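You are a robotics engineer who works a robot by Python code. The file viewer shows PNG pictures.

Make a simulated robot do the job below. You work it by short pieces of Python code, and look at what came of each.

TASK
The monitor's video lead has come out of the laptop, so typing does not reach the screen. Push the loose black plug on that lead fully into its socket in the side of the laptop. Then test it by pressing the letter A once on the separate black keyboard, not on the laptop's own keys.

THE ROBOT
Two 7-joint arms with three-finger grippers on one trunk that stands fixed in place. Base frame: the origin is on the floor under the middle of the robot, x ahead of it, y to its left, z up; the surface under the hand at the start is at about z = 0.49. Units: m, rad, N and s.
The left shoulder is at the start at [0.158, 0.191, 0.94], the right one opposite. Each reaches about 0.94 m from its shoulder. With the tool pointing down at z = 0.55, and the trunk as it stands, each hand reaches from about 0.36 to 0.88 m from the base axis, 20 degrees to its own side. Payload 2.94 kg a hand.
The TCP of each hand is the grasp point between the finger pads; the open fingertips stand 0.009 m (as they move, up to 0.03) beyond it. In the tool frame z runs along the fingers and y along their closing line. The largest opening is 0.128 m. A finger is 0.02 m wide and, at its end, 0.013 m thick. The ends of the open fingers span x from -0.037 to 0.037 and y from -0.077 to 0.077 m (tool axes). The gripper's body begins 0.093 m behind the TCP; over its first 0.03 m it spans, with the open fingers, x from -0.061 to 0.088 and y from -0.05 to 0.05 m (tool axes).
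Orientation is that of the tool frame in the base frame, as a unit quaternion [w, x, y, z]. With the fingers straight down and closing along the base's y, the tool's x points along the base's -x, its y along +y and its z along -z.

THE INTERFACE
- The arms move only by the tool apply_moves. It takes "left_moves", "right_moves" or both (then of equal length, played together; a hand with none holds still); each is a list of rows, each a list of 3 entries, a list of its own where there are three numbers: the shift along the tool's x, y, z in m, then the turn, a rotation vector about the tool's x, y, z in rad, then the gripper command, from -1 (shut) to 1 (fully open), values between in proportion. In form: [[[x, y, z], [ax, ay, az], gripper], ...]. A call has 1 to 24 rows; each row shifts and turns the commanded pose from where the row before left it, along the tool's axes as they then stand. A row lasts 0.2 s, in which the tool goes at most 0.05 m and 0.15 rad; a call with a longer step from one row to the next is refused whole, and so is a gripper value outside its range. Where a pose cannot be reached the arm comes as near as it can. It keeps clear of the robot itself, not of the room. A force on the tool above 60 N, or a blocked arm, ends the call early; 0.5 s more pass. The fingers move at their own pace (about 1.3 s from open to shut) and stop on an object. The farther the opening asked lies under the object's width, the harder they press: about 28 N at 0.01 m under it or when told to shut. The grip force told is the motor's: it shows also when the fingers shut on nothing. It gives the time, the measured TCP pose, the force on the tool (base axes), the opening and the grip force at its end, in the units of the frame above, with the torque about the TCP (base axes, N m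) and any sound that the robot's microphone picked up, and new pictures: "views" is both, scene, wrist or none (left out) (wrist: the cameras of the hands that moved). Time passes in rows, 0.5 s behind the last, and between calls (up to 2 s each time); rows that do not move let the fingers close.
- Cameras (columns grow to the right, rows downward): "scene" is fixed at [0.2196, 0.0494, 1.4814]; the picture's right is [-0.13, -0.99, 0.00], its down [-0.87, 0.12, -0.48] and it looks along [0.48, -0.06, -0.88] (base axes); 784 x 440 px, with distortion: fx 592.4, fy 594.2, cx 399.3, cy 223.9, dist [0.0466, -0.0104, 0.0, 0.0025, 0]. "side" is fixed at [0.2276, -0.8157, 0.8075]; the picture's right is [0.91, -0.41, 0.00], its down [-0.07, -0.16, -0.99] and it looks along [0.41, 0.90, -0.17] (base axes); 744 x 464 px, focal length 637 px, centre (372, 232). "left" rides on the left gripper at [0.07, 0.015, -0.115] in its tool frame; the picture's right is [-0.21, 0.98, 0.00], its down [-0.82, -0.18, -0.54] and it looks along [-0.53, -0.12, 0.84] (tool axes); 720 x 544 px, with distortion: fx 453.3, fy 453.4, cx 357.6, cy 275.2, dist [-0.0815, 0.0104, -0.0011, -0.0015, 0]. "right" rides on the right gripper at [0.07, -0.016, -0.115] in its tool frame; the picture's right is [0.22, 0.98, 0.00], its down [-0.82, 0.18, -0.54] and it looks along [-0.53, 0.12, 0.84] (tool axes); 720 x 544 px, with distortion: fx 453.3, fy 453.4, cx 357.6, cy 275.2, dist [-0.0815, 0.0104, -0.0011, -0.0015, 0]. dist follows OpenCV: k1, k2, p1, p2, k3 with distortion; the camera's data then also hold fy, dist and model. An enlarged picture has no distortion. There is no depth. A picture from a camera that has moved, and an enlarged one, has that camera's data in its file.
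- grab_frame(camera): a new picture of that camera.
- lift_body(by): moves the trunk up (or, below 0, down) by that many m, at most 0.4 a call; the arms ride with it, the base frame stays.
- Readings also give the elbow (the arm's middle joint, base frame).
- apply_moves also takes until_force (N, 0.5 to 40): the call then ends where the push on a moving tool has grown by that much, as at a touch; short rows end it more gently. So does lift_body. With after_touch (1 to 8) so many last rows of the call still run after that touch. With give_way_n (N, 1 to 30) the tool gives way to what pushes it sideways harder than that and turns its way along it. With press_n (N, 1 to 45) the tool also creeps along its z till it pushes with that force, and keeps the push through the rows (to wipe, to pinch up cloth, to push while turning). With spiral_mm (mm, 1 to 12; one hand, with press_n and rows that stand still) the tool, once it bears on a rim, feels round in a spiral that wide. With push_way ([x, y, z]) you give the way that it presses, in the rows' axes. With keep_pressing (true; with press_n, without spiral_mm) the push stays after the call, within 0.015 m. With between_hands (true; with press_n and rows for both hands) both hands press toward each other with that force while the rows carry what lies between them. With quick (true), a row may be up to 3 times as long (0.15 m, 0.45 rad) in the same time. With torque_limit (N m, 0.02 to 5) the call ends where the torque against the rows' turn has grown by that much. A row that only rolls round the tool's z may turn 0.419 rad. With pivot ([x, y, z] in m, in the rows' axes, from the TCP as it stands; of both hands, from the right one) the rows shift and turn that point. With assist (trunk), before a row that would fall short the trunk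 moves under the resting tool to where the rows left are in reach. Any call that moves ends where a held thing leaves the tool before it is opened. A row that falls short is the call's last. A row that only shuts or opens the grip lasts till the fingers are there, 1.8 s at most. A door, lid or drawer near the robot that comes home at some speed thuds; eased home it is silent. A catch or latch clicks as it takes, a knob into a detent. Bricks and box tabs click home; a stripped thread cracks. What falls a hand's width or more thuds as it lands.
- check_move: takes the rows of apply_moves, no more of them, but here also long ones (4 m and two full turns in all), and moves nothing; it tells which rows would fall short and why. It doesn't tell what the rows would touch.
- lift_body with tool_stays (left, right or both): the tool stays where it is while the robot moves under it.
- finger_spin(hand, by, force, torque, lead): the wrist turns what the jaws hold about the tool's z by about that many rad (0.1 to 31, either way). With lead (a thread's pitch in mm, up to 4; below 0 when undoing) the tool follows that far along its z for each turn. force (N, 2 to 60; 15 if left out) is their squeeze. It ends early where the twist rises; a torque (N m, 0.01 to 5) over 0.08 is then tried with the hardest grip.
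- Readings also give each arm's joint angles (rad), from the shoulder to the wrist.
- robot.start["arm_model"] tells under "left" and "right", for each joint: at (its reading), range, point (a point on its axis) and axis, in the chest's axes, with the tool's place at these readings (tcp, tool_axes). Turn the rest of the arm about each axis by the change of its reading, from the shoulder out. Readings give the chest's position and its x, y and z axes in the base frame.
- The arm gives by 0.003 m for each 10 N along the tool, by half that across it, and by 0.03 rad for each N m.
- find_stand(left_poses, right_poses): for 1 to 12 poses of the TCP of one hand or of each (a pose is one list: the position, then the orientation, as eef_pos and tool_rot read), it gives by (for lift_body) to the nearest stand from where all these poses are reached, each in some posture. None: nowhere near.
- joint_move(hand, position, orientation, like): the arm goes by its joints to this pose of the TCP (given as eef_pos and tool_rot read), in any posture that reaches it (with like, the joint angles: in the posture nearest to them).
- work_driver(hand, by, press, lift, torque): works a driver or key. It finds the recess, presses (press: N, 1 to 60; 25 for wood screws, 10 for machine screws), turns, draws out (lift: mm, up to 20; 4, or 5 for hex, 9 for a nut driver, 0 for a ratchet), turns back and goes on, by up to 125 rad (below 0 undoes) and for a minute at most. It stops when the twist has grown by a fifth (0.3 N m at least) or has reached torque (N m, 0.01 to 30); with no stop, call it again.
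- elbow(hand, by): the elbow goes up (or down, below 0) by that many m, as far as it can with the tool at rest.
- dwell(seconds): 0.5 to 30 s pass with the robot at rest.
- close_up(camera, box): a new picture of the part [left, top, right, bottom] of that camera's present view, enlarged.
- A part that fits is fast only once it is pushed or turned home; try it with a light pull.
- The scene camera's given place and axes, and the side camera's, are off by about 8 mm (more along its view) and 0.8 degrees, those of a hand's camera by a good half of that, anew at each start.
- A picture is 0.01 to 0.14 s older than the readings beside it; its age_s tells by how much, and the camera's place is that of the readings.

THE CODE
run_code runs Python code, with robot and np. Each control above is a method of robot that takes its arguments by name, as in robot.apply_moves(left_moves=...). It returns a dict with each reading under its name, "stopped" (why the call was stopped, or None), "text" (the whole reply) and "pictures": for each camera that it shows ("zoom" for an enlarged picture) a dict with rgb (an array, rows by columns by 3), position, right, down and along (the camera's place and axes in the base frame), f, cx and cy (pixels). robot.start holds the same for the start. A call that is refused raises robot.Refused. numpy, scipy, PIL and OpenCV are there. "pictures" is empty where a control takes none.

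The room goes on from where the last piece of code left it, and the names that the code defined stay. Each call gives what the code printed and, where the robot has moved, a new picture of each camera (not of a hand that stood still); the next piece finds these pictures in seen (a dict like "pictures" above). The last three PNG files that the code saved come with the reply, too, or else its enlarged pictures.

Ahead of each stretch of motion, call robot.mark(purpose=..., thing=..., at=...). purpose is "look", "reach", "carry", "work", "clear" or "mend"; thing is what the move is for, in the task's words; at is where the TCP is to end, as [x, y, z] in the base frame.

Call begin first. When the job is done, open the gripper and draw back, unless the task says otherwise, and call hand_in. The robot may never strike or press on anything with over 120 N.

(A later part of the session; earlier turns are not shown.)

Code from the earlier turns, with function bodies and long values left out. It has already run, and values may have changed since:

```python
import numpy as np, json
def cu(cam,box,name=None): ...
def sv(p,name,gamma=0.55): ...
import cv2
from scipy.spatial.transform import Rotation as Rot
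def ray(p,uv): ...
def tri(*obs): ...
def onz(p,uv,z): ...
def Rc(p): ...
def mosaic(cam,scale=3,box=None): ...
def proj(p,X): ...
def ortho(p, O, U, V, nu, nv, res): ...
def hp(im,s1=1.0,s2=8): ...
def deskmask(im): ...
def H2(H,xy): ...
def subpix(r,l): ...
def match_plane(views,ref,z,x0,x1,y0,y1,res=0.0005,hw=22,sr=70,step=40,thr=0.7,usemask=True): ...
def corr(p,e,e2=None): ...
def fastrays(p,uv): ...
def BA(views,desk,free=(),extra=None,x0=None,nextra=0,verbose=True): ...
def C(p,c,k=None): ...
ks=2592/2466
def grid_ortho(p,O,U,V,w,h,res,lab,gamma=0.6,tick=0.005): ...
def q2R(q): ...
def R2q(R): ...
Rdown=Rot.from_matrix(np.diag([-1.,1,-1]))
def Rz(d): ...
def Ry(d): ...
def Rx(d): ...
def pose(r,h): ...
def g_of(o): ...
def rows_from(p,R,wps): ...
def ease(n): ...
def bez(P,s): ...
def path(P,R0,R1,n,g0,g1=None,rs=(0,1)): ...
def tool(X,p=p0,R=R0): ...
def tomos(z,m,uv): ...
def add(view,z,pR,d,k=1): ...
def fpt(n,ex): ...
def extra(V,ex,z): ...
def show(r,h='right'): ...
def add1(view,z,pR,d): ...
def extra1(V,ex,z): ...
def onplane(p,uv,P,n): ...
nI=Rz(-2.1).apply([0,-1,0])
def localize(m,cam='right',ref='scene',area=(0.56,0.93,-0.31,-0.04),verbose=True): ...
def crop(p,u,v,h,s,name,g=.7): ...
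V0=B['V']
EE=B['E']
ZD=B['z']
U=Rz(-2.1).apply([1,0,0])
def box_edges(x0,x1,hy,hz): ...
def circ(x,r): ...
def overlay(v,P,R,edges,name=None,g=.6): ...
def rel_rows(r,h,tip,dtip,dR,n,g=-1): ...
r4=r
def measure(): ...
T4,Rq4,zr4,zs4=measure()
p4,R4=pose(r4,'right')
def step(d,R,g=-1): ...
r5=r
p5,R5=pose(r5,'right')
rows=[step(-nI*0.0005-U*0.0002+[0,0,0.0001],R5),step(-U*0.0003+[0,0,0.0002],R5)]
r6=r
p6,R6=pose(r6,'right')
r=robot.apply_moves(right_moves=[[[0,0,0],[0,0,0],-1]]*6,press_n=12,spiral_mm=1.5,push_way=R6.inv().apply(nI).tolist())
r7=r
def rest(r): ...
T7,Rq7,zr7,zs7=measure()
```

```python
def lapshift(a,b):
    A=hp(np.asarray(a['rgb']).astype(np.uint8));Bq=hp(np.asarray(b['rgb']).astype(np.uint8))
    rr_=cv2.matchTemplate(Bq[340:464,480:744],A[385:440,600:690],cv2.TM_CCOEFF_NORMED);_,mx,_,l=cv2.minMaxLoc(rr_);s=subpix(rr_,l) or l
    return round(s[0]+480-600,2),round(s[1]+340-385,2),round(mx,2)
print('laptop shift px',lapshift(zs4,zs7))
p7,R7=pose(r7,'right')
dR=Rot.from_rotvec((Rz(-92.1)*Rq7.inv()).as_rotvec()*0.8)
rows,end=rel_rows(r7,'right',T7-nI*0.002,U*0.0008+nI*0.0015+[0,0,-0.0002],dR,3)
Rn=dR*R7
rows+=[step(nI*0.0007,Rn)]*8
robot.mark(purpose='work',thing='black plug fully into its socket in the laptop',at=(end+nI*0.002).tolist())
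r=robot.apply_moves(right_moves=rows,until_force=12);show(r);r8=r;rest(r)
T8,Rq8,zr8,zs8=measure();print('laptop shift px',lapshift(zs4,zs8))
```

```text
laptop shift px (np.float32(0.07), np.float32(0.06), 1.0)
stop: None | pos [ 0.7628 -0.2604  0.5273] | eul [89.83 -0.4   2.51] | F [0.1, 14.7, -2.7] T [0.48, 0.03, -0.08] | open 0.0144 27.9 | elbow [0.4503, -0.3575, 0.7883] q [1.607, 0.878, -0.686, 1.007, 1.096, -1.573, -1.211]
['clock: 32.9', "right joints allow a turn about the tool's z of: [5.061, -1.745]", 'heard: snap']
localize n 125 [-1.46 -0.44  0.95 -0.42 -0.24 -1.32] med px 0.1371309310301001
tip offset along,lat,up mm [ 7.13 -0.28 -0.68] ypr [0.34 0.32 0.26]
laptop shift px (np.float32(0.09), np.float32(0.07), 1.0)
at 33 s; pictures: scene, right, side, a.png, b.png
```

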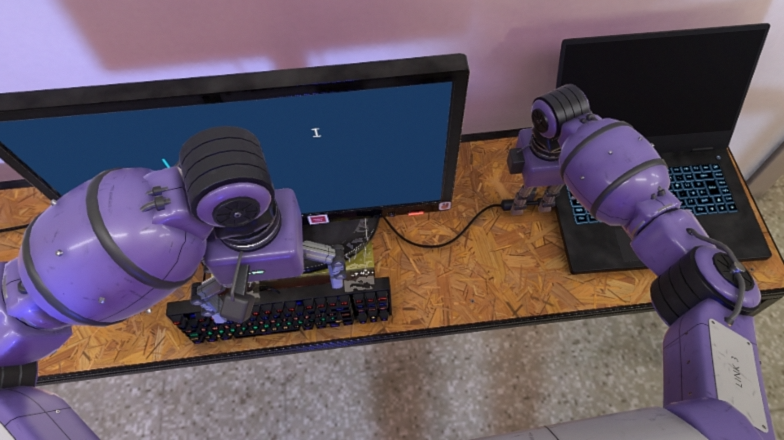

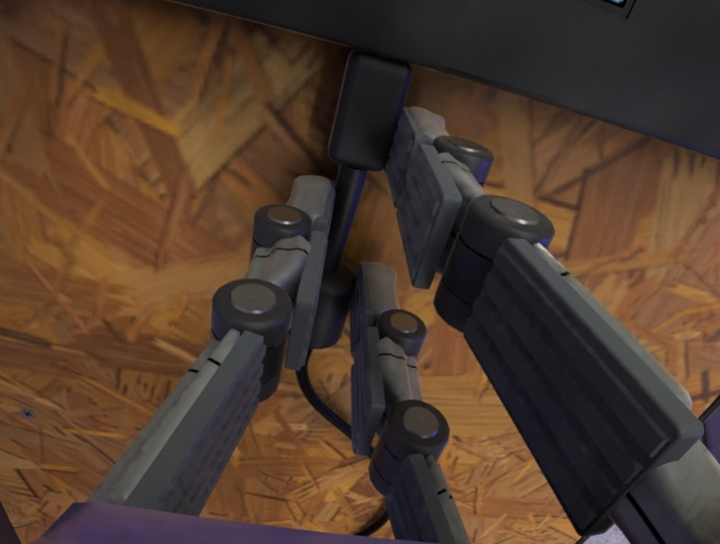

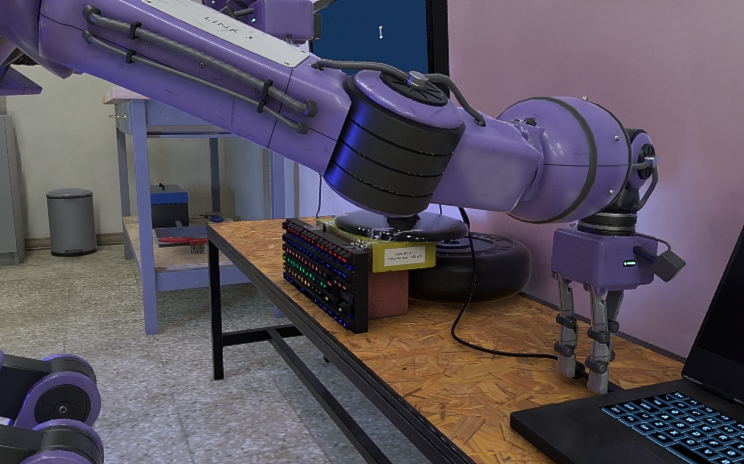

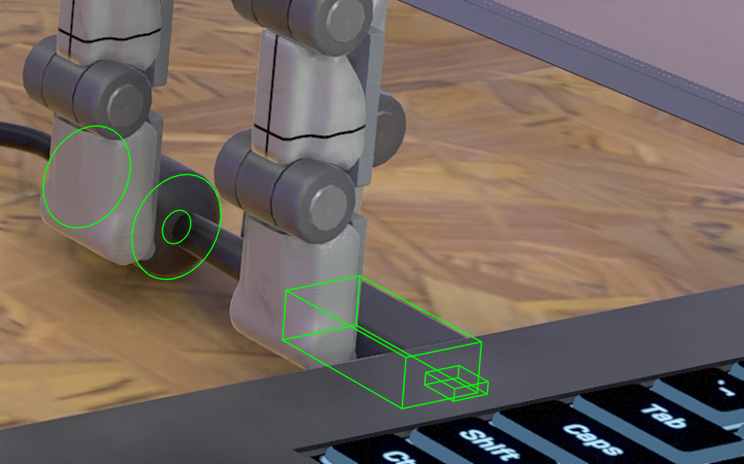

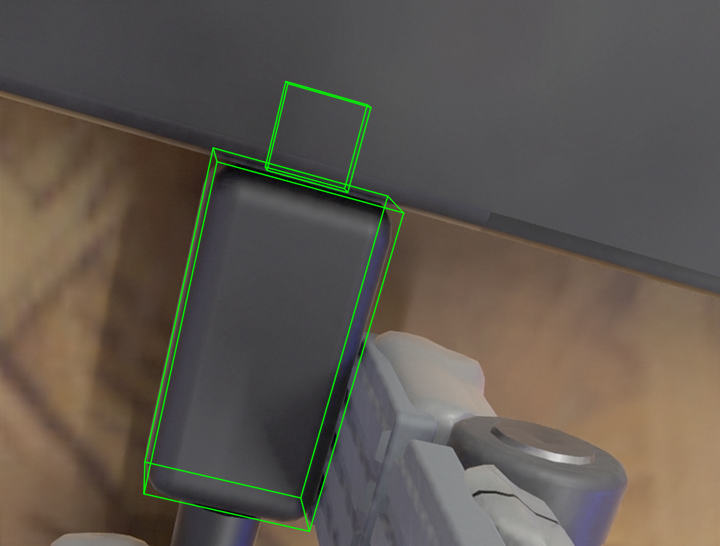

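```python
p8,R8=pose(r8,'right')
robot.mark(purpose='work',thing='light pull on the seated black plug',at=(p8-nI*0.001).tolist())
rows=[step(-nI*0.0009,R8)]*3+[step([0,0,0],R8)]*2
r=robot.apply_moves(right_moves=rows);show(r);r9=r;rest(r)
T9,Rq9,zr9,zs9=measure()
```

```text
stop: None | pos [ 0.7627 -0.2603  0.5272] | eul [89.91 -0.32  2.11] | F [2.1, 10.4, -2.2] T [0.37, -0.05, 0.03] | open 0.0144 28.0 | elbow [0.4503, -0.3575, 0.7883] q [1.606, 0.88, -0.686, 1.012, 1.093, -1.571, -1.208]
['clock: 34.0', "right joints allow a turn about the tool's z of: [5.061, -1.745]"]
localize n 124 [ 0.26 -0.32 -1.03 -1.82 -0.8  -0.17] med px 0.13005203996698053
tip offset along,lat,up mm [ 7.14 -0.29 -0.68] ypr [0.29 0.2  0.38]
at 34 s; pictures: scene, side, a.png, b.png
```

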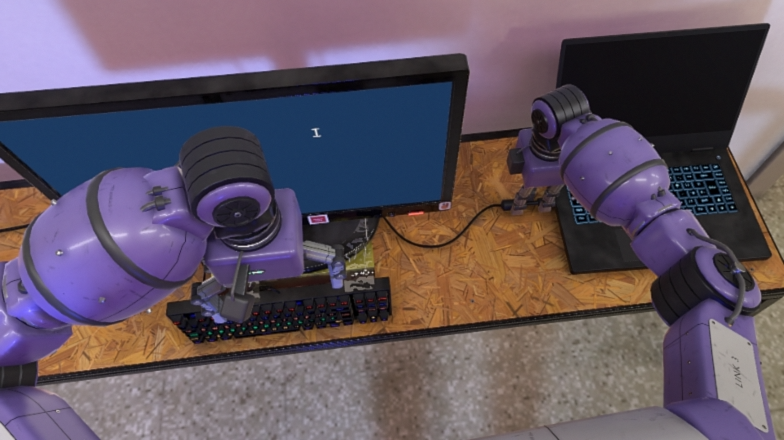

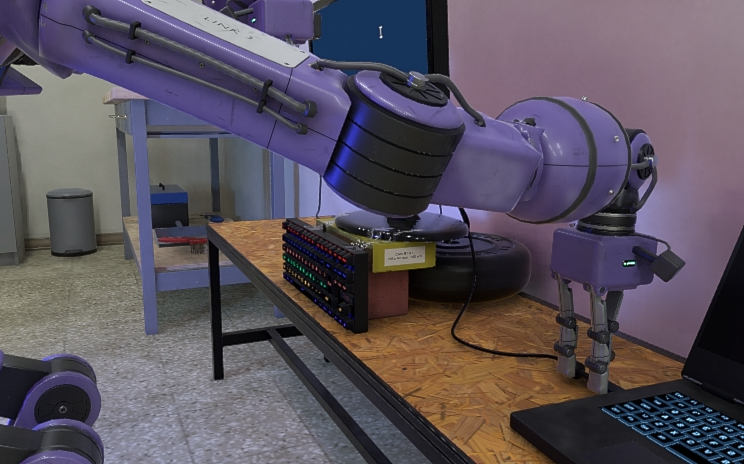

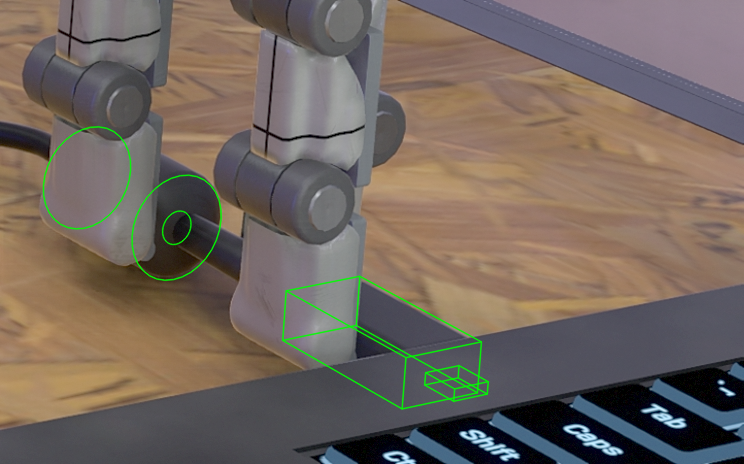

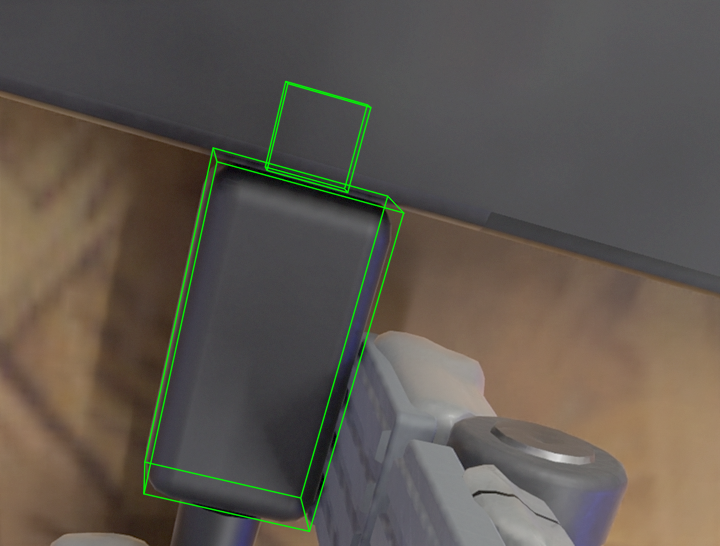

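```python
p9,R9=pose(r9,'right')
rows=[step(-nI*0.0008+U*0.00004+[0,0,-0.00005],R9)]*8+[step([0,0,0],R9)]*2
r=robot.apply_moves(right_moves=rows,until_force=13.5);show(r);r10=r;rest(r)
T10,Rq10,zr10,zs10=measure()
```

```text
stop: None | pos [ 0.7638 -0.2603  0.5258] | eul [89.36  0.34  2.27] | F [0.4, -3.1, 3.0] T [0.23, 0.0, 0.05] | open 0.0144 27.9 | elbow [0.4519, -0.3521, 0.7909] q [1.613, 0.871, -0.691, 1.004, 1.08, -1.576, -1.199]
['clock: 36.2', "right joints allow a turn about the tool's z of: [5.061, -1.745]"]
localize n 124 [-0.39  0.17 -0.57  0.33  0.28 -0.46] med px 0.122138150924755
tip offset along,lat,up mm [ 7.15 -0.3  -0.64] ypr [-0.08 -0.48  0.28]
at 36 s; pictures: scene, side, a.png, b.png
```

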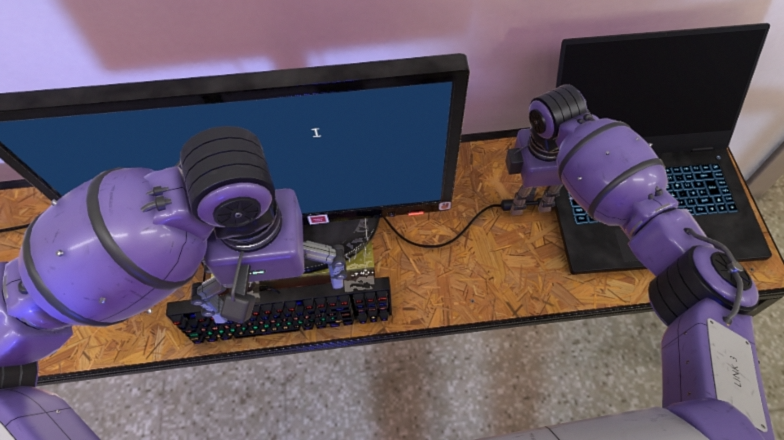

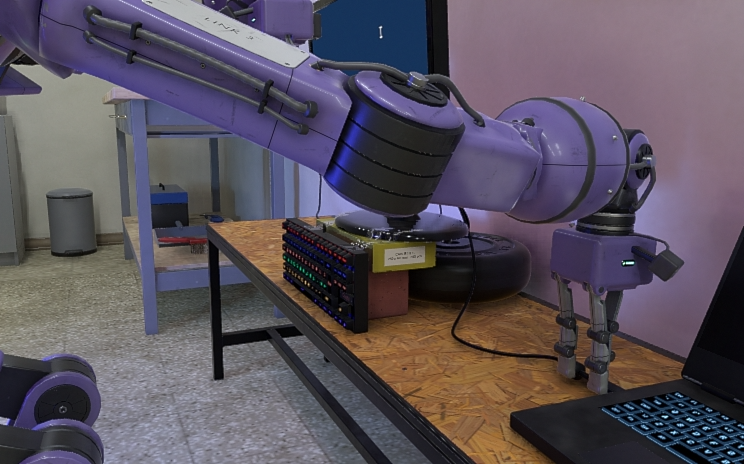

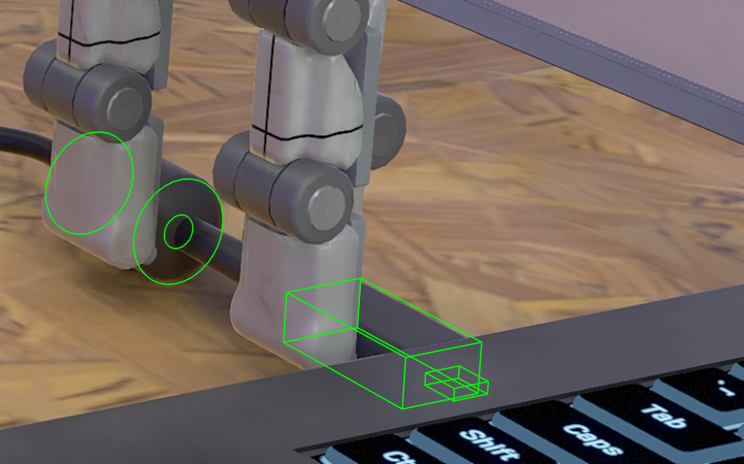

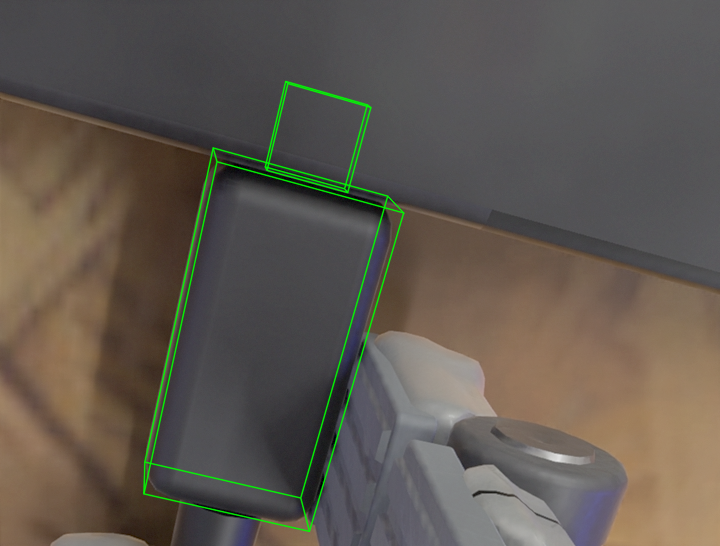

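```python
K={'scene':cu('scene',[160,280,280,350]),'side':cu('side',[272,215,352,305]),'left':cu('left',[440,90,600,190])}
sv(K['scene'],'a.png',.6);sv(K['side'],'b.png',.6);sv(K['left'],'c.png',.6)
```

```text
at 36 s; pictures: a.png, b.png, c.png
```

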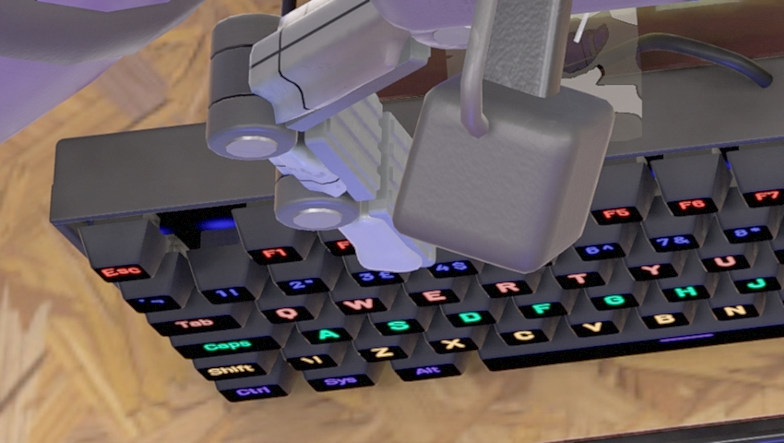

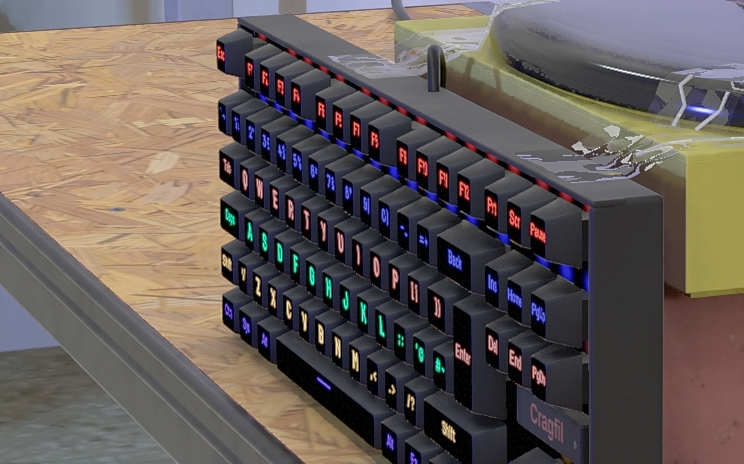

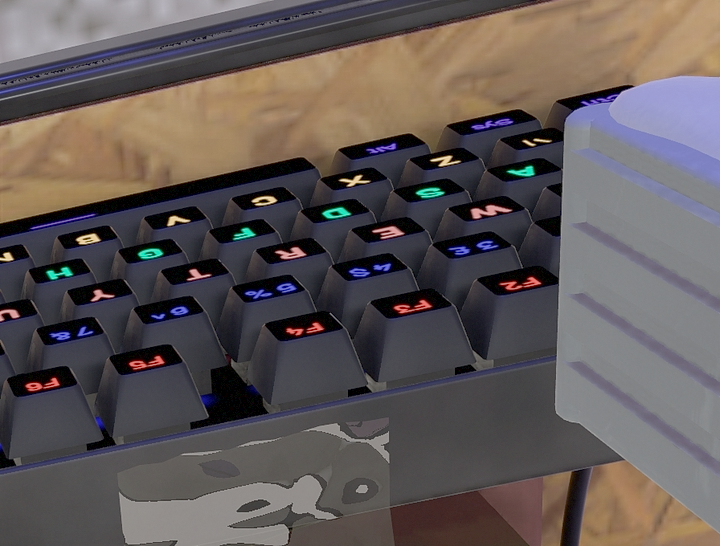

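```python
ksc=C(K['scene'],'scene');ksd=C(K['side'],'side');kle=corr(K['left'],EE['left'])
KP={}
for n,a,b,c in [('A',(328,334),(249,231),(521,171)),('S',(399,325),(264,242),(428,193)),('H',(686,292),(328,289),(59,274)),('Q',(287,314),(245,180),None),('Z',(383,352),(258,287),(441,160)),('Esc',(121,271),(220,53),None),('Ctrl',(253,391),(229,310),None),('F6',(692,205),(338,118),(38,382))]:
    X,e=tri((ksc,a),(ksd,b));KP[n]=X;print(n,X,e,tri((kle,c),(ksd,b)) if c else '')
print('desk edge',onz(V0['scene'],(700*ks,1150*ks),ZD),onz(V0['scene'],(700*ks,1128*ks),ZD))
print('kb corner',tri((ksc,(52,220)),(ksd,(238,18))),tri((ksc,(58,139)),(ksd,(292,14))))
print(r10['text'])
```

```text
A [0.5632 0.3306 0.5416] [0.0001, 0.0001] (array([0.5631, 0.3312, 0.5414]), [0.0003, 0.0003])
S [0.5634 0.3122 0.5414] [0.0, 0.0] (array([0.5634, 0.3128, 0.5412]), [0.0002, 0.0002])
H [0.5636 0.2372 0.541 ] [0.0001, 0.0001] (array([0.5637, 0.2377, 0.5409]), [0.0001, 0.0001])
Q [0.5634 0.3359 0.5597] [0.0003, 0.0003] 
Z [0.5635 0.3216 0.5224] [0.0001, 0.0001] (array([0.5632, 0.3218, 0.5223]), [0.0004, 0.0004])
Esc [0.5631 0.364  0.6028] [0.0, 0.0] 
Ctrl [0.5635 0.3614 0.5043] [0.0003, 0.0003] 
F6 [0.5633 0.223  0.6032] [0.0003, 0.0003] (array([0.563 , 0.2228, 0.6032]), [0.0005, 0.0005])
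desk edge [0.5275343  0.35294908 0.49112376] [0.54111192 0.35345395 0.49112376]
kb corner (array([0.5744, 0.378 , 0.6132]), [0.0, 0.0]) (array([0.5957, 0.3778, 0.6135]), [0.0, 0.0])
clock: 36.2
left_eef_pos: [0.5109, 0.1649, 0.8243]
left_tool_rot: [-0.001, 0.001, 1.0, 0.0]
left_wrist_force: [-1.2, -0.2, -0.3]
left_mean force: [0.13, 0.25, 0.05]
left_torque: [0.01, 0.01, -0.01]
left_opening: 0.128
left_gripper_force: 0.0
left_joint angles: [1.765, 1.283, -0.51, 2.199, 1.765, -2.011, 1.339]
left_elbow: [0.4118, 0.4529, 0.9133]
right_eef_pos: [0.7638, -0.2603, 0.5258]
right_tool_rot: [-0.016, -0.703, 0.711, 0.012]
right_wrist_force: [0.4, -3.1, 3.0]
right_mean force: [-0.37, -3.1, 2.49]
right_torque: [0.23, 0.0, 0.05]
right_opening: 0.0144
right_gripper_force: 27.9
right_joint angles: [1.613, 0.871, -0.691, 1.004, 1.08, -1.576, -1.199]
right_elbow: [0.4519, -0.3521, 0.7909]
right joints allow a turn about the tool's z of: [5.061, -1.745]
trunk travel left (down, up): [-0.154, 0.393]
chest position: [0.1112, 0.0005, 0.9497]
chest axes: [[0.74, 0.0001, -0.6726], [0.0, 1.0, 0.0001], [0.6726, -0.0001, 0.74]]
at 36 s; pictures: none, as the robot has not moved
```

```python
p10,R10=pose(r10,'right')
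go=g_of(0.05)
end=np.array([0.70,-0.275,0.66])
robot.mark(purpose='clear',thing='black plug seated in the laptop',at=end.tolist())
pa=p10+nI*0.0014+[0,0,0.0006]
w=[(pa,R10,-1),(pa,R10,go)]+path([pa,pa+[0,0,0.06],pa+[-0.01,0,0.11],end],R10,R10,8,go)
rows=rows_from(p10,R10,w);rows[1]=[[0,0,0],[0,0,0],go]
r=robot.apply_moves(right_moves=rows);show(r);r11=r;rest(r)
sv(cu('scene',[485,175,585,235]),'a.png',.6);sv(cu('left',[20,320,130,400]),'b.png',.6)
pl,Rl=pose(r11,'left')
KA=np.array([0.5633,0.3308,0.5410])
for op,zt in ((0.128,0.009),(0.06,0.0283)):
  for ang,yaw in ((30,0),(35,0),(35,-12)):
    Rk=Rz(yaw)*Ry(-ang)*Rdown;ct=np.array([-0.037,op/2+0.0065,zt])
    pk=KA-Rk.apply(ct);pre=pk-[0.02,0,0]
    w=path([pl,[0.50,pre[1]+0.01,0.70],pre],Rl,Rk,14,1,g_of(op),rs=(0.3,1))+[(pk+[0.006,0,0],Rk,g_of(op))]
    print(op,ang,yaw,pk.round(3),robot.check_move(left_moves=rows_from(pl,Rl,w))['text'])
```

```text
stop: None | pos [ 0.6975 -0.2759  0.6589] | eul [89.36  0.34  2.27] | F [-0.8, 0.2, 0.5] T [0.01, 0.05, 0.02] | open 0.0503 0.1 | elbow [0.414, -0.4349, 0.8442] q [1.587, 1.154, -0.625, 1.487, 1.292, -1.791, -0.969]
['clock: 39.1', "right joints allow a turn about the tool's z of: [4.014, -1.92]"]
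0.128 30 0 [0.527 0.26  0.53 ] every row is in reach
0.128 35 0 [0.528 0.26  0.527] every row is in reach
0.128 35 -12 [0.514 0.269 0.527] every row is in reach
0.06 30 0 [0.517 0.294 0.547] every row is in reach
0.06 35 0 [0.517 0.294 0.543] every row is in reach
0.06 35 -12 [0.51  0.305 0.543] every row is in reach
at 39 s; pictures: scene, right, side, a.png, b.png
```

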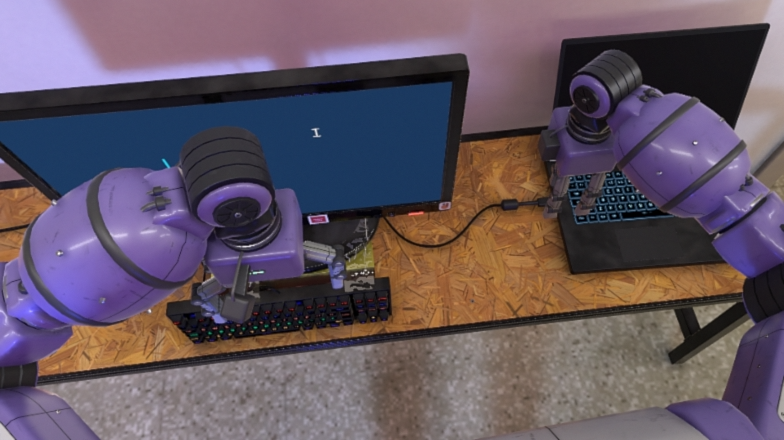

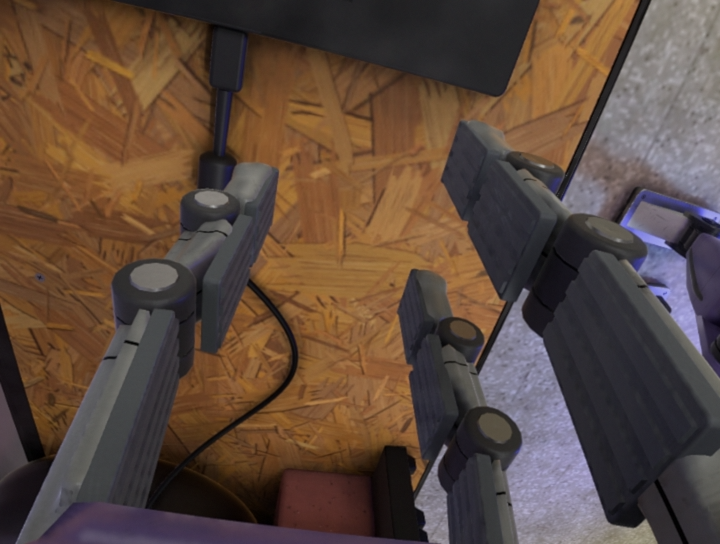

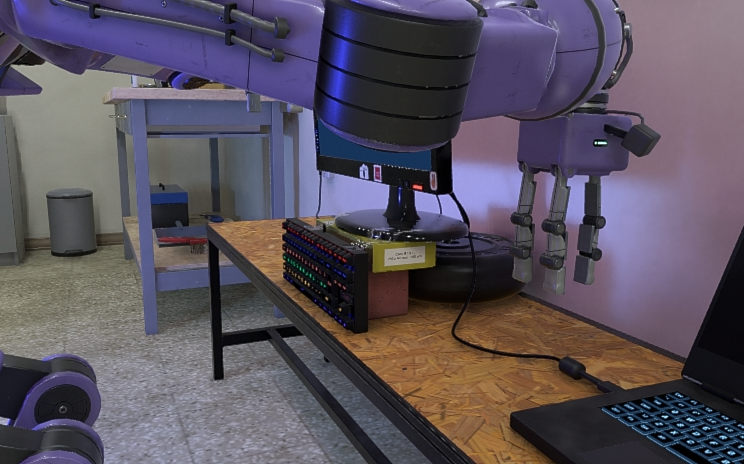

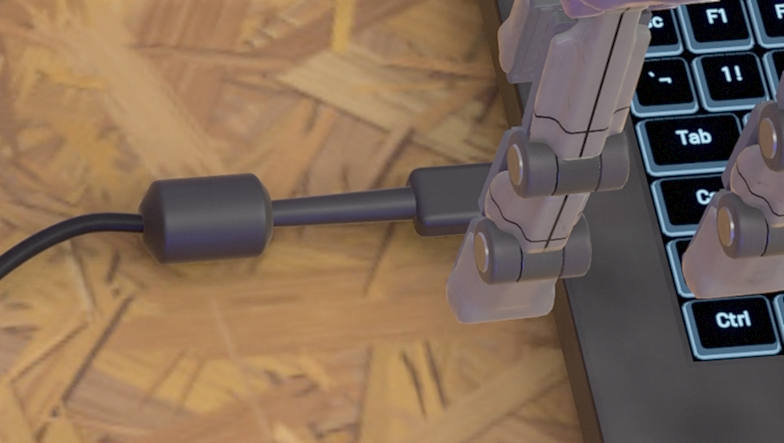

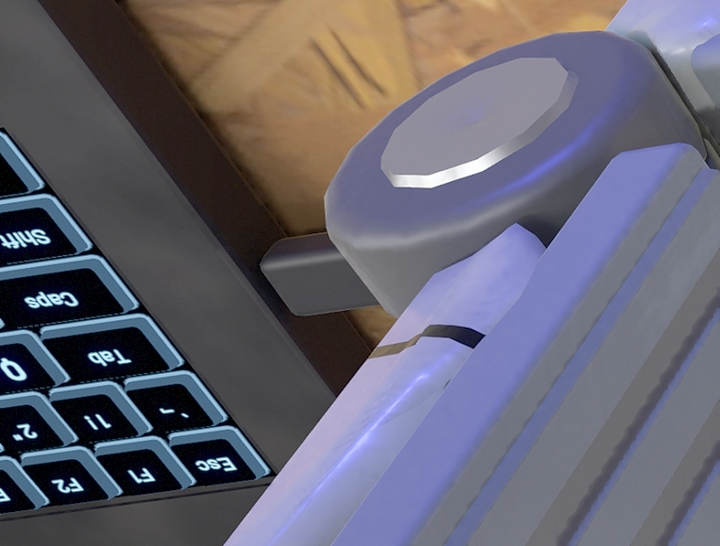

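```python
op=0.06;zt=0.0283;gk=g_of(op)
Rk=Ry(-35)*Rdown;ct=np.array([-0.037,op/2+0.0065,zt])
pk=KA-Rk.apply(ct);pre=pk-[0.012,0,0]
w=path([pl,[0.495,pre[1]+0.01,0.70],[0.48,pre[1],0.575],pre],Rl,Rk,14,1,gk,rs=(0.25,0.95))
for p,R,g in w: print(p.round(3),(p+R.apply(ct)).round(3),(p+R.apply([0.037,0,zt])).round(3))
rows=rows_from(pl,Rl,w);print(max(np.linalg.norm(a[0]) for a in rows),max(np.linalg.norm(a[1]) for a in rows))
c=robot.check_move(left_moves=rows)['text'];print(c)
if 'every row' in c and max((p+R.apply(ct))[0] for p,R,g in w)<0.553:
    robot.mark(purpose='reach',thing='letter A on the separate black keyboard',at=pre.tolist())
    r=robot.apply_moves(left_moves=rows);show(r,'left');r12=r;rest(r)
    G={'side':cu('side',[230,215,330,295]),'left':cu('left',[330,170,570,350])}
    sv(G['side'],'a.png',.6);sv(G['left'],'b.png',.6)
```

```text
[0.51  0.179 0.811] [0.547 0.215 0.783] [0.472 0.179 0.783]
[0.507 0.198 0.792] [0.544 0.234 0.764] [0.47  0.198 0.764]
[0.504 0.219 0.768] [0.541 0.255 0.74 ] [0.467 0.219 0.74 ]
[0.501 0.239 0.74 ] [0.538 0.276 0.712] [0.464 0.239 0.712]
[0.497 0.257 0.71 ] [0.536 0.294 0.683] [0.462 0.257 0.679]
[0.495 0.271 0.679] [0.535 0.308 0.656] [0.462 0.272 0.646]
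[0.493 0.282 0.649] [0.535 0.318 0.629] [0.463 0.282 0.613]
[0.492 0.289 0.622] [0.535 0.325 0.606] [0.465 0.289 0.584]
[0.492 0.292 0.598] [0.537 0.329 0.585] [0.468 0.292 0.558]
[0.494 0.294 0.578] [0.539 0.33  0.569] [0.473 0.294 0.537]
[0.496 0.294 0.564] [0.542 0.331 0.558] [0.478 0.294 0.521]
[0.499 0.294 0.553] [0.546 0.331 0.55 ] [0.484 0.294 0.509]
[0.502 0.294 0.547] [0.549 0.331 0.545] [0.488 0.294 0.502]
[0.505 0.294 0.543] [0.551 0.331 0.541] [0.491 0.294 0.499]
0.03532888364934185 0.08244751877661102
every row is in reach
stop: None | pos [0.5054 0.2947 0.5445] | eul [ -0.09 -35.38  -0.09] | F [0.5, -1.0, -0.2] T [-0.03, -0.01, 0.01] | open 0.0603 0.0 | elbow [0.2441, 0.5474, 0.927] q [0.888, 1.705, -0.916, 2.409, 0.223, -0.934, 1.639]
['clock: 42.2', "left joints allow a turn about the tool's z of: [4.712, -3.665]"]
at 42 s; pictures: scene, left, side, a.png, b.png
```

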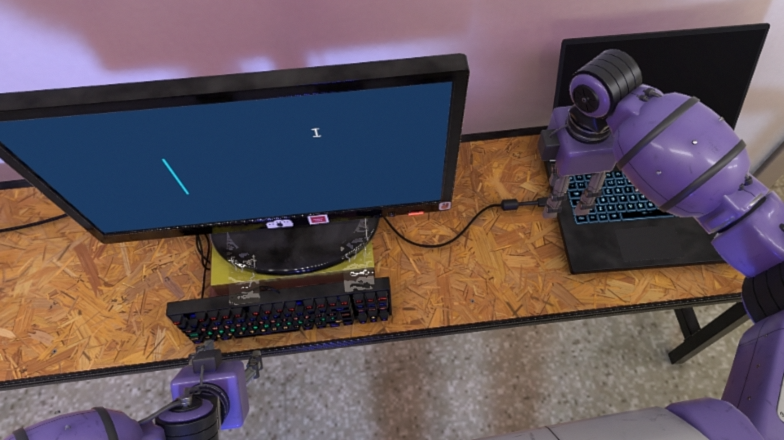

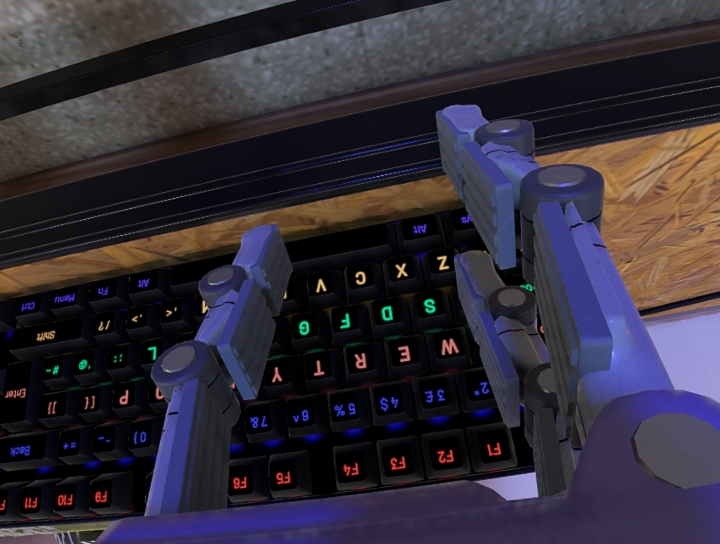

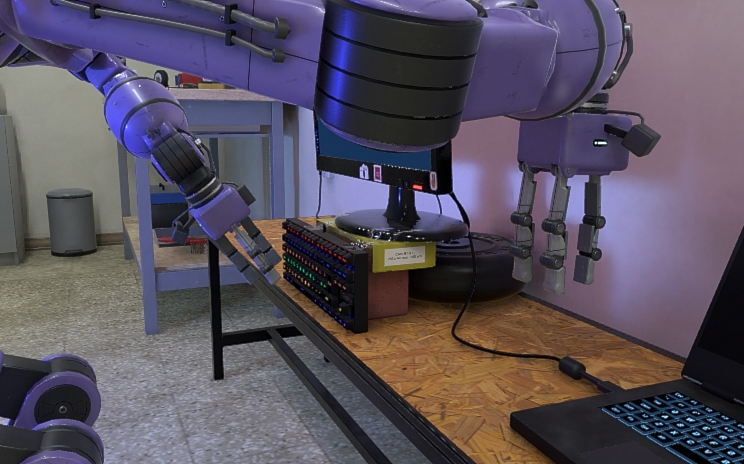

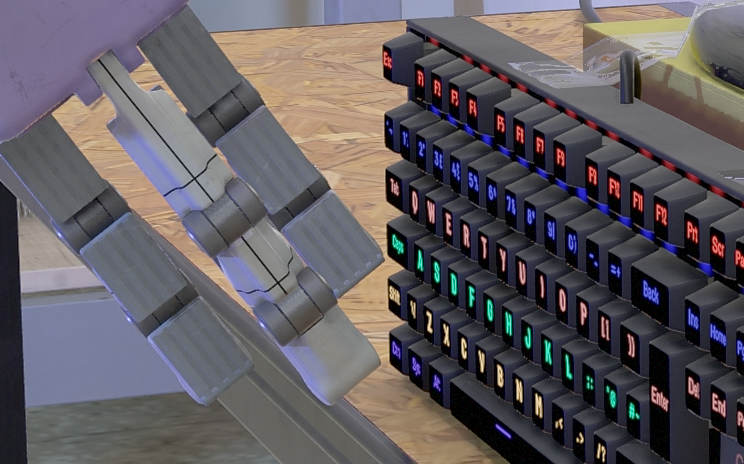

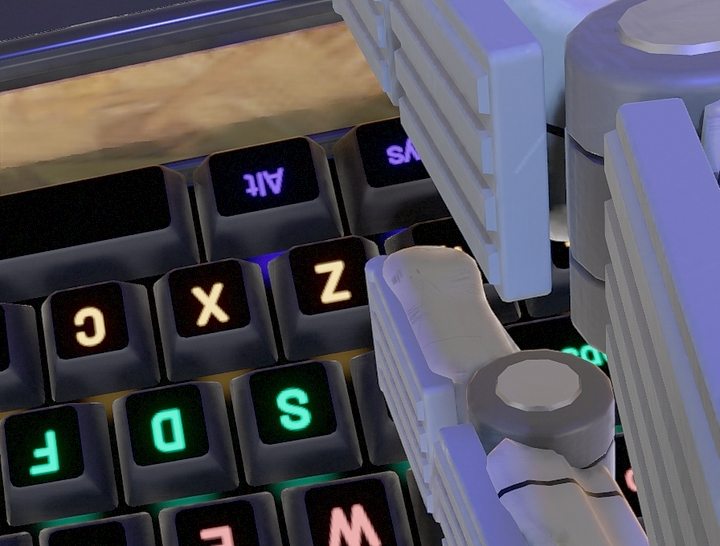

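```python
gs=C(G['side'],'side');gl=corr(G['left'],EE['left']);gc=C(cu('scene',[180,315,245,365]),'scene')
p12,R12=pose(r12,'left')
Xf,e=tri((gs,(386,261)),(gl,(377,372)));print('pad corner',Xf,e,tool(Xf,p12,R12))
Xs,e=tri((gs,(436,274)),(gl,(292,409)));print('S',Xs,e)
print('D',tri((gs,(453,286)),(gl,(169,430))),'Z',tri((gs,(429,323)),(gl,(333,283))))
nx=np.array([1.,0,0])
print([onplane(gl,uv,KA,nx).round(4) for uv in [(246,373),(326,360),(337,430),(257,445)]])
print('model contact',p12+R12.apply(ct))
FB=[(a+[0,op/2+.0065,zt-.014],b+[0,op/2+.0065,zt-.014]) for a,b in box_edges(-.037,-.017,.0065,.014)]
overlay(gs,p12,R12,FB,'a.png');overlay(gl,p12,R12,FB,'b.png');overlay(gc,p12,R12,FB,'c.png')
```

```text
pad corner [0.5501 0.325  0.5421] [0.0015, 0.0015] [-35.   30.4  27.8]
S [0.5635 0.313  0.5401] [0.0006, 0.0006]
D (array([0.5636, 0.2947, 0.5401]), [0.0006, 0.0006]) Z (array([0.5636, 0.3226, 0.5216]), [0.0006, 0.0006])
[array([0.5633, 0.3073, 0.5328]), array([0.5633, 0.3192, 0.533 ]), array([0.5633, 0.3187, 0.5438]), array([0.5633, 0.307 , 0.544 ])]
model contact [0.5520445  0.33108076 0.54280551]
at 42 s; pictures: a.png, b.png, c.png
```

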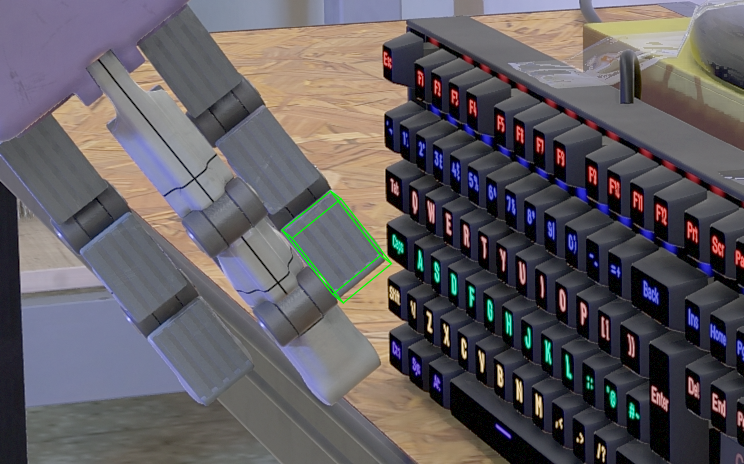

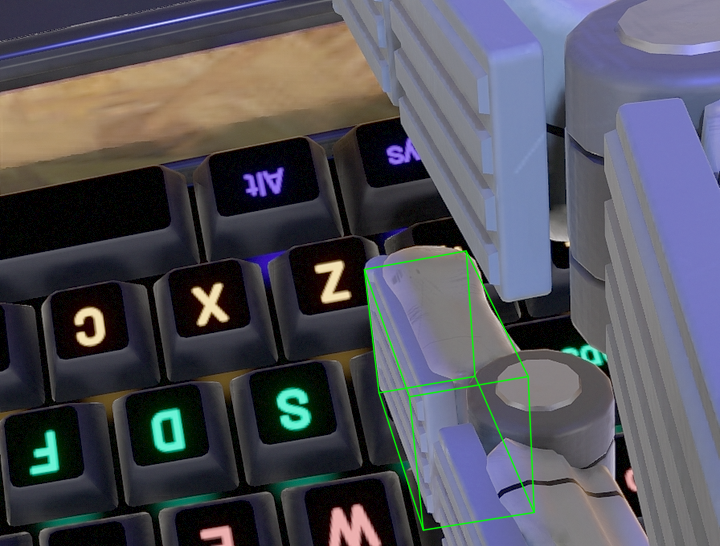

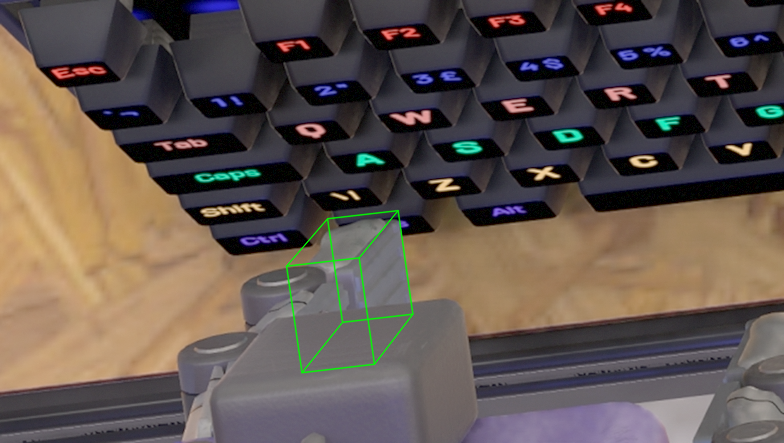

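```python
rows=[step(d,R12,gk) for d in ([.005,0,-.002],[.0055,0,-.0008],[.0055,0,0],[.0013,0,0],[-.010,0,0],[-.008,0,0])]
robot.mark(purpose='work',thing='letter A on the separate black keyboard',at=(p12+[0.0173,0,-0.0028]).tolist())
r=robot.apply_moves(left_moves=rows);show(r,'left');r13=r;rest(r)
sv(cu('scene',[0,60,480,260]),'a.png',.8)
```

```text
stop: None | pos [0.5055 0.2944 0.5395] | eul [  0.   -35.28   0.  ] | F [0.6, -0.2, 0.1] T [-0.01, 0.0, -0.02] | open 0.0603 0.0 | elbow [0.2487, 0.5463, 0.9198] q [0.878, 1.691, -0.909, 2.4, 0.218, -0.939, 1.632]
['clock: 43.8', "left joints allow a turn about the tool's z of: [4.712, -3.665]", 'heard: click']
at 44 s; pictures: scene, left, side, a.png
```

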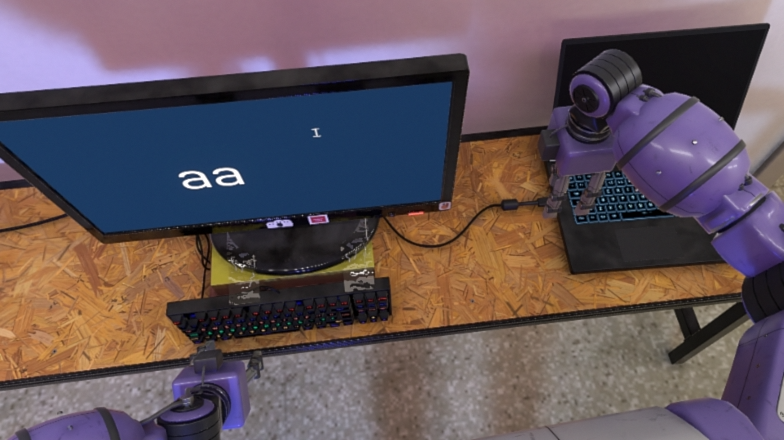

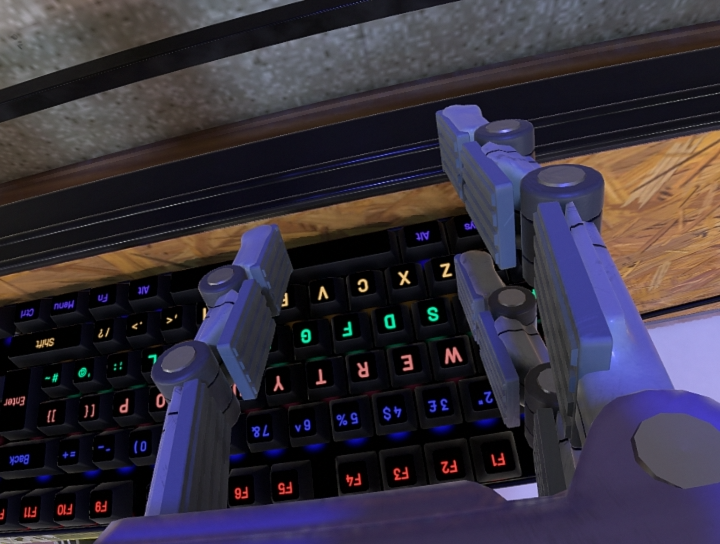

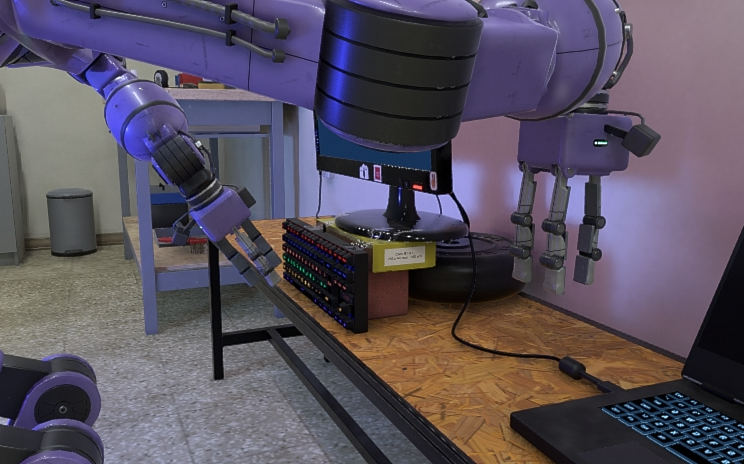

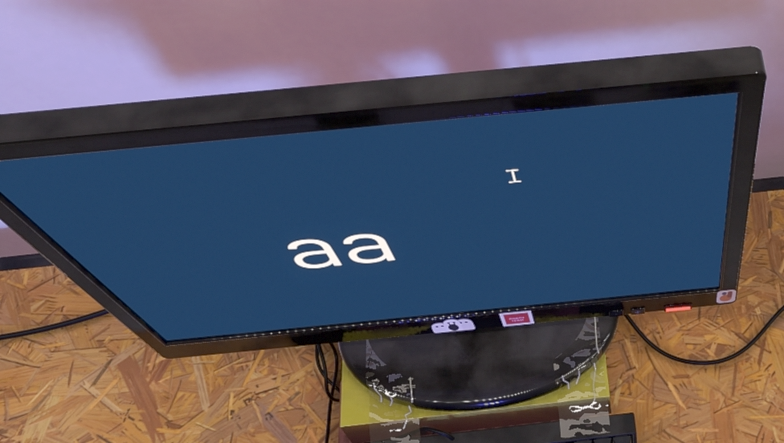

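```python
p13,R13=pose(r13,'left')
end=np.array([0.46,0.30,0.67])
w=path([p13,p13+[-0.03,0,0.03],end],R13,Ry(-10)*Rdown,9,gk,1)
rows=rows_from(p13,R13,w)
c=robot.check_move(left_moves=rows)['text'];print(c)
if 'every row' in c:
    robot.mark(purpose='clear',thing='separate black keyboard',at=end.tolist())
    r=robot.apply_moves(left_moves=rows);show(r,'left');show(r);rest(r)
    print('laptop shift px',lapshift(zs4,cu('side',[550,335,670,410])))
    sv(cu('right',[150,0,320,130]),'a.png',.6);sv(cu('side',[272,215,352,305]),'b.png',.6)
```

```text
every row is in reach
stop: None | pos [0.46   0.3    0.6737] | eul [ 0.02 -9.98 -0.23] | F [0.2, -0.1, 0.5] T [-0.03, 0.01, -0.01] | open 0.1277 0.0 | elbow [0.2226, 0.5308, 1.0575] q [1.171, 2.053, -0.721, 2.471, 1.435, -1.0, 1.049]
stop: None | pos [ 0.6976 -0.2755  0.6589] | eul [89.52  0.25  2.35] | F [-0.3, -0.4, 0.6] T [0.04, 0.01, 0.01] | open 0.0503 0.1 | elbow [0.4129, -0.4352, 0.8452] q [1.587, 1.152, -0.625, 1.484, 1.292, -1.792, -0.97]
['clock: 46.0', "left joints allow a turn about the tool's z of: [4.014, -1.92]"]
laptop shift px (np.float32(0.1), np.float32(0.08), 1.0)
at 46 s; pictures: scene, left, side, a.png, b.png
```

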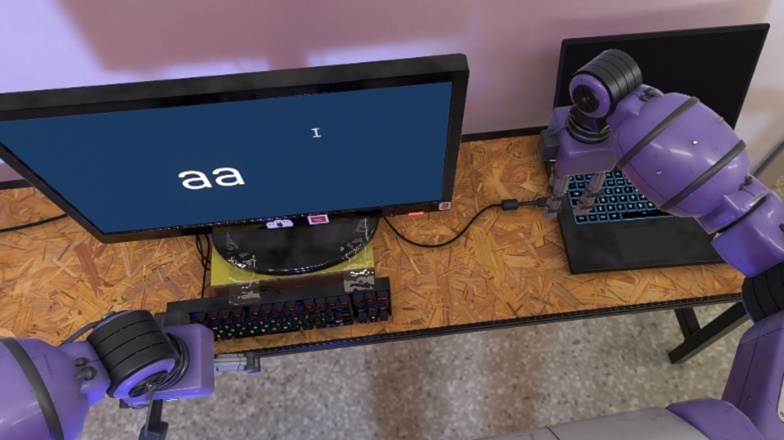

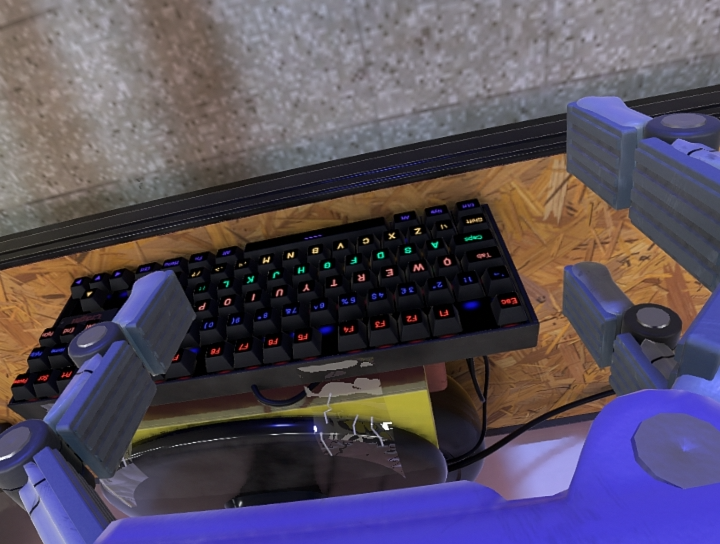

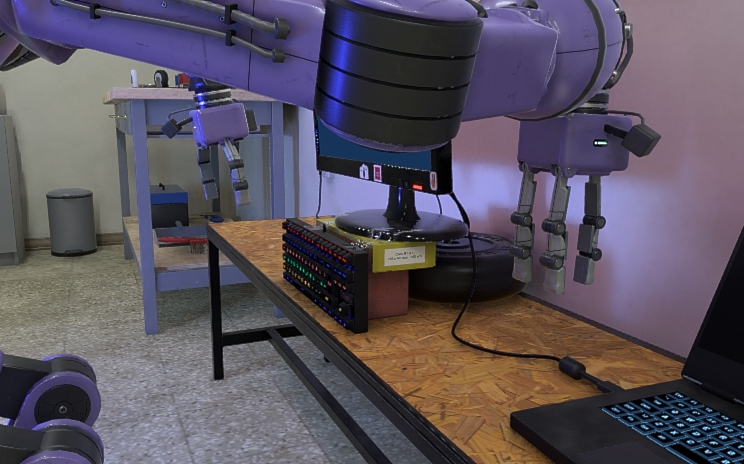

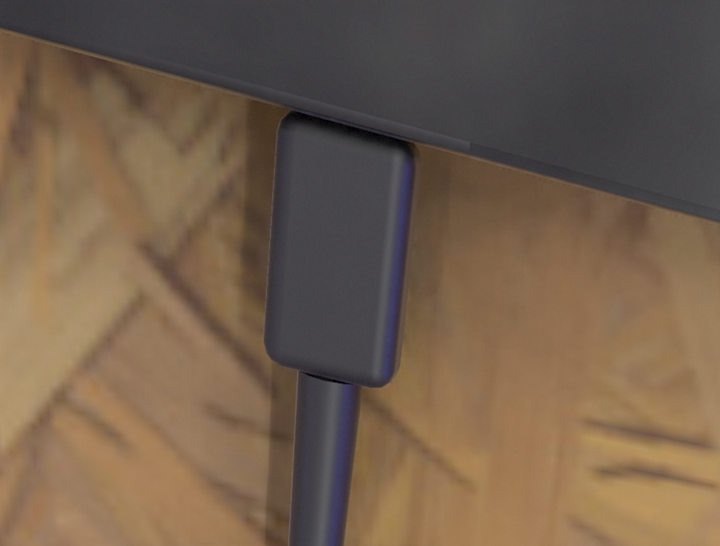

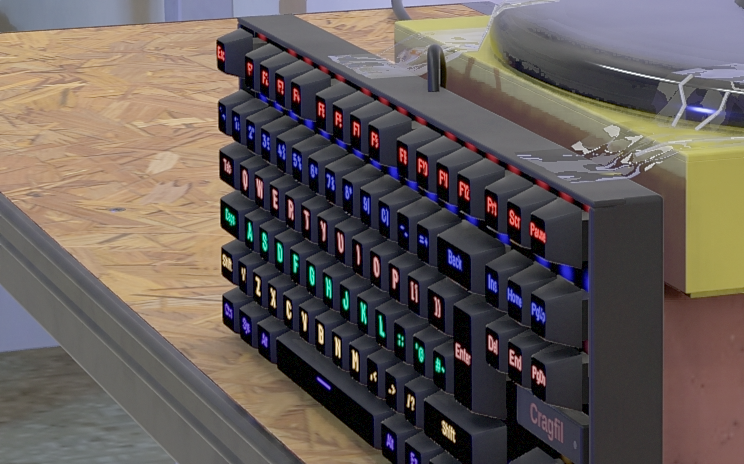

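Request:
hand_in()

```text
Handed in.
```

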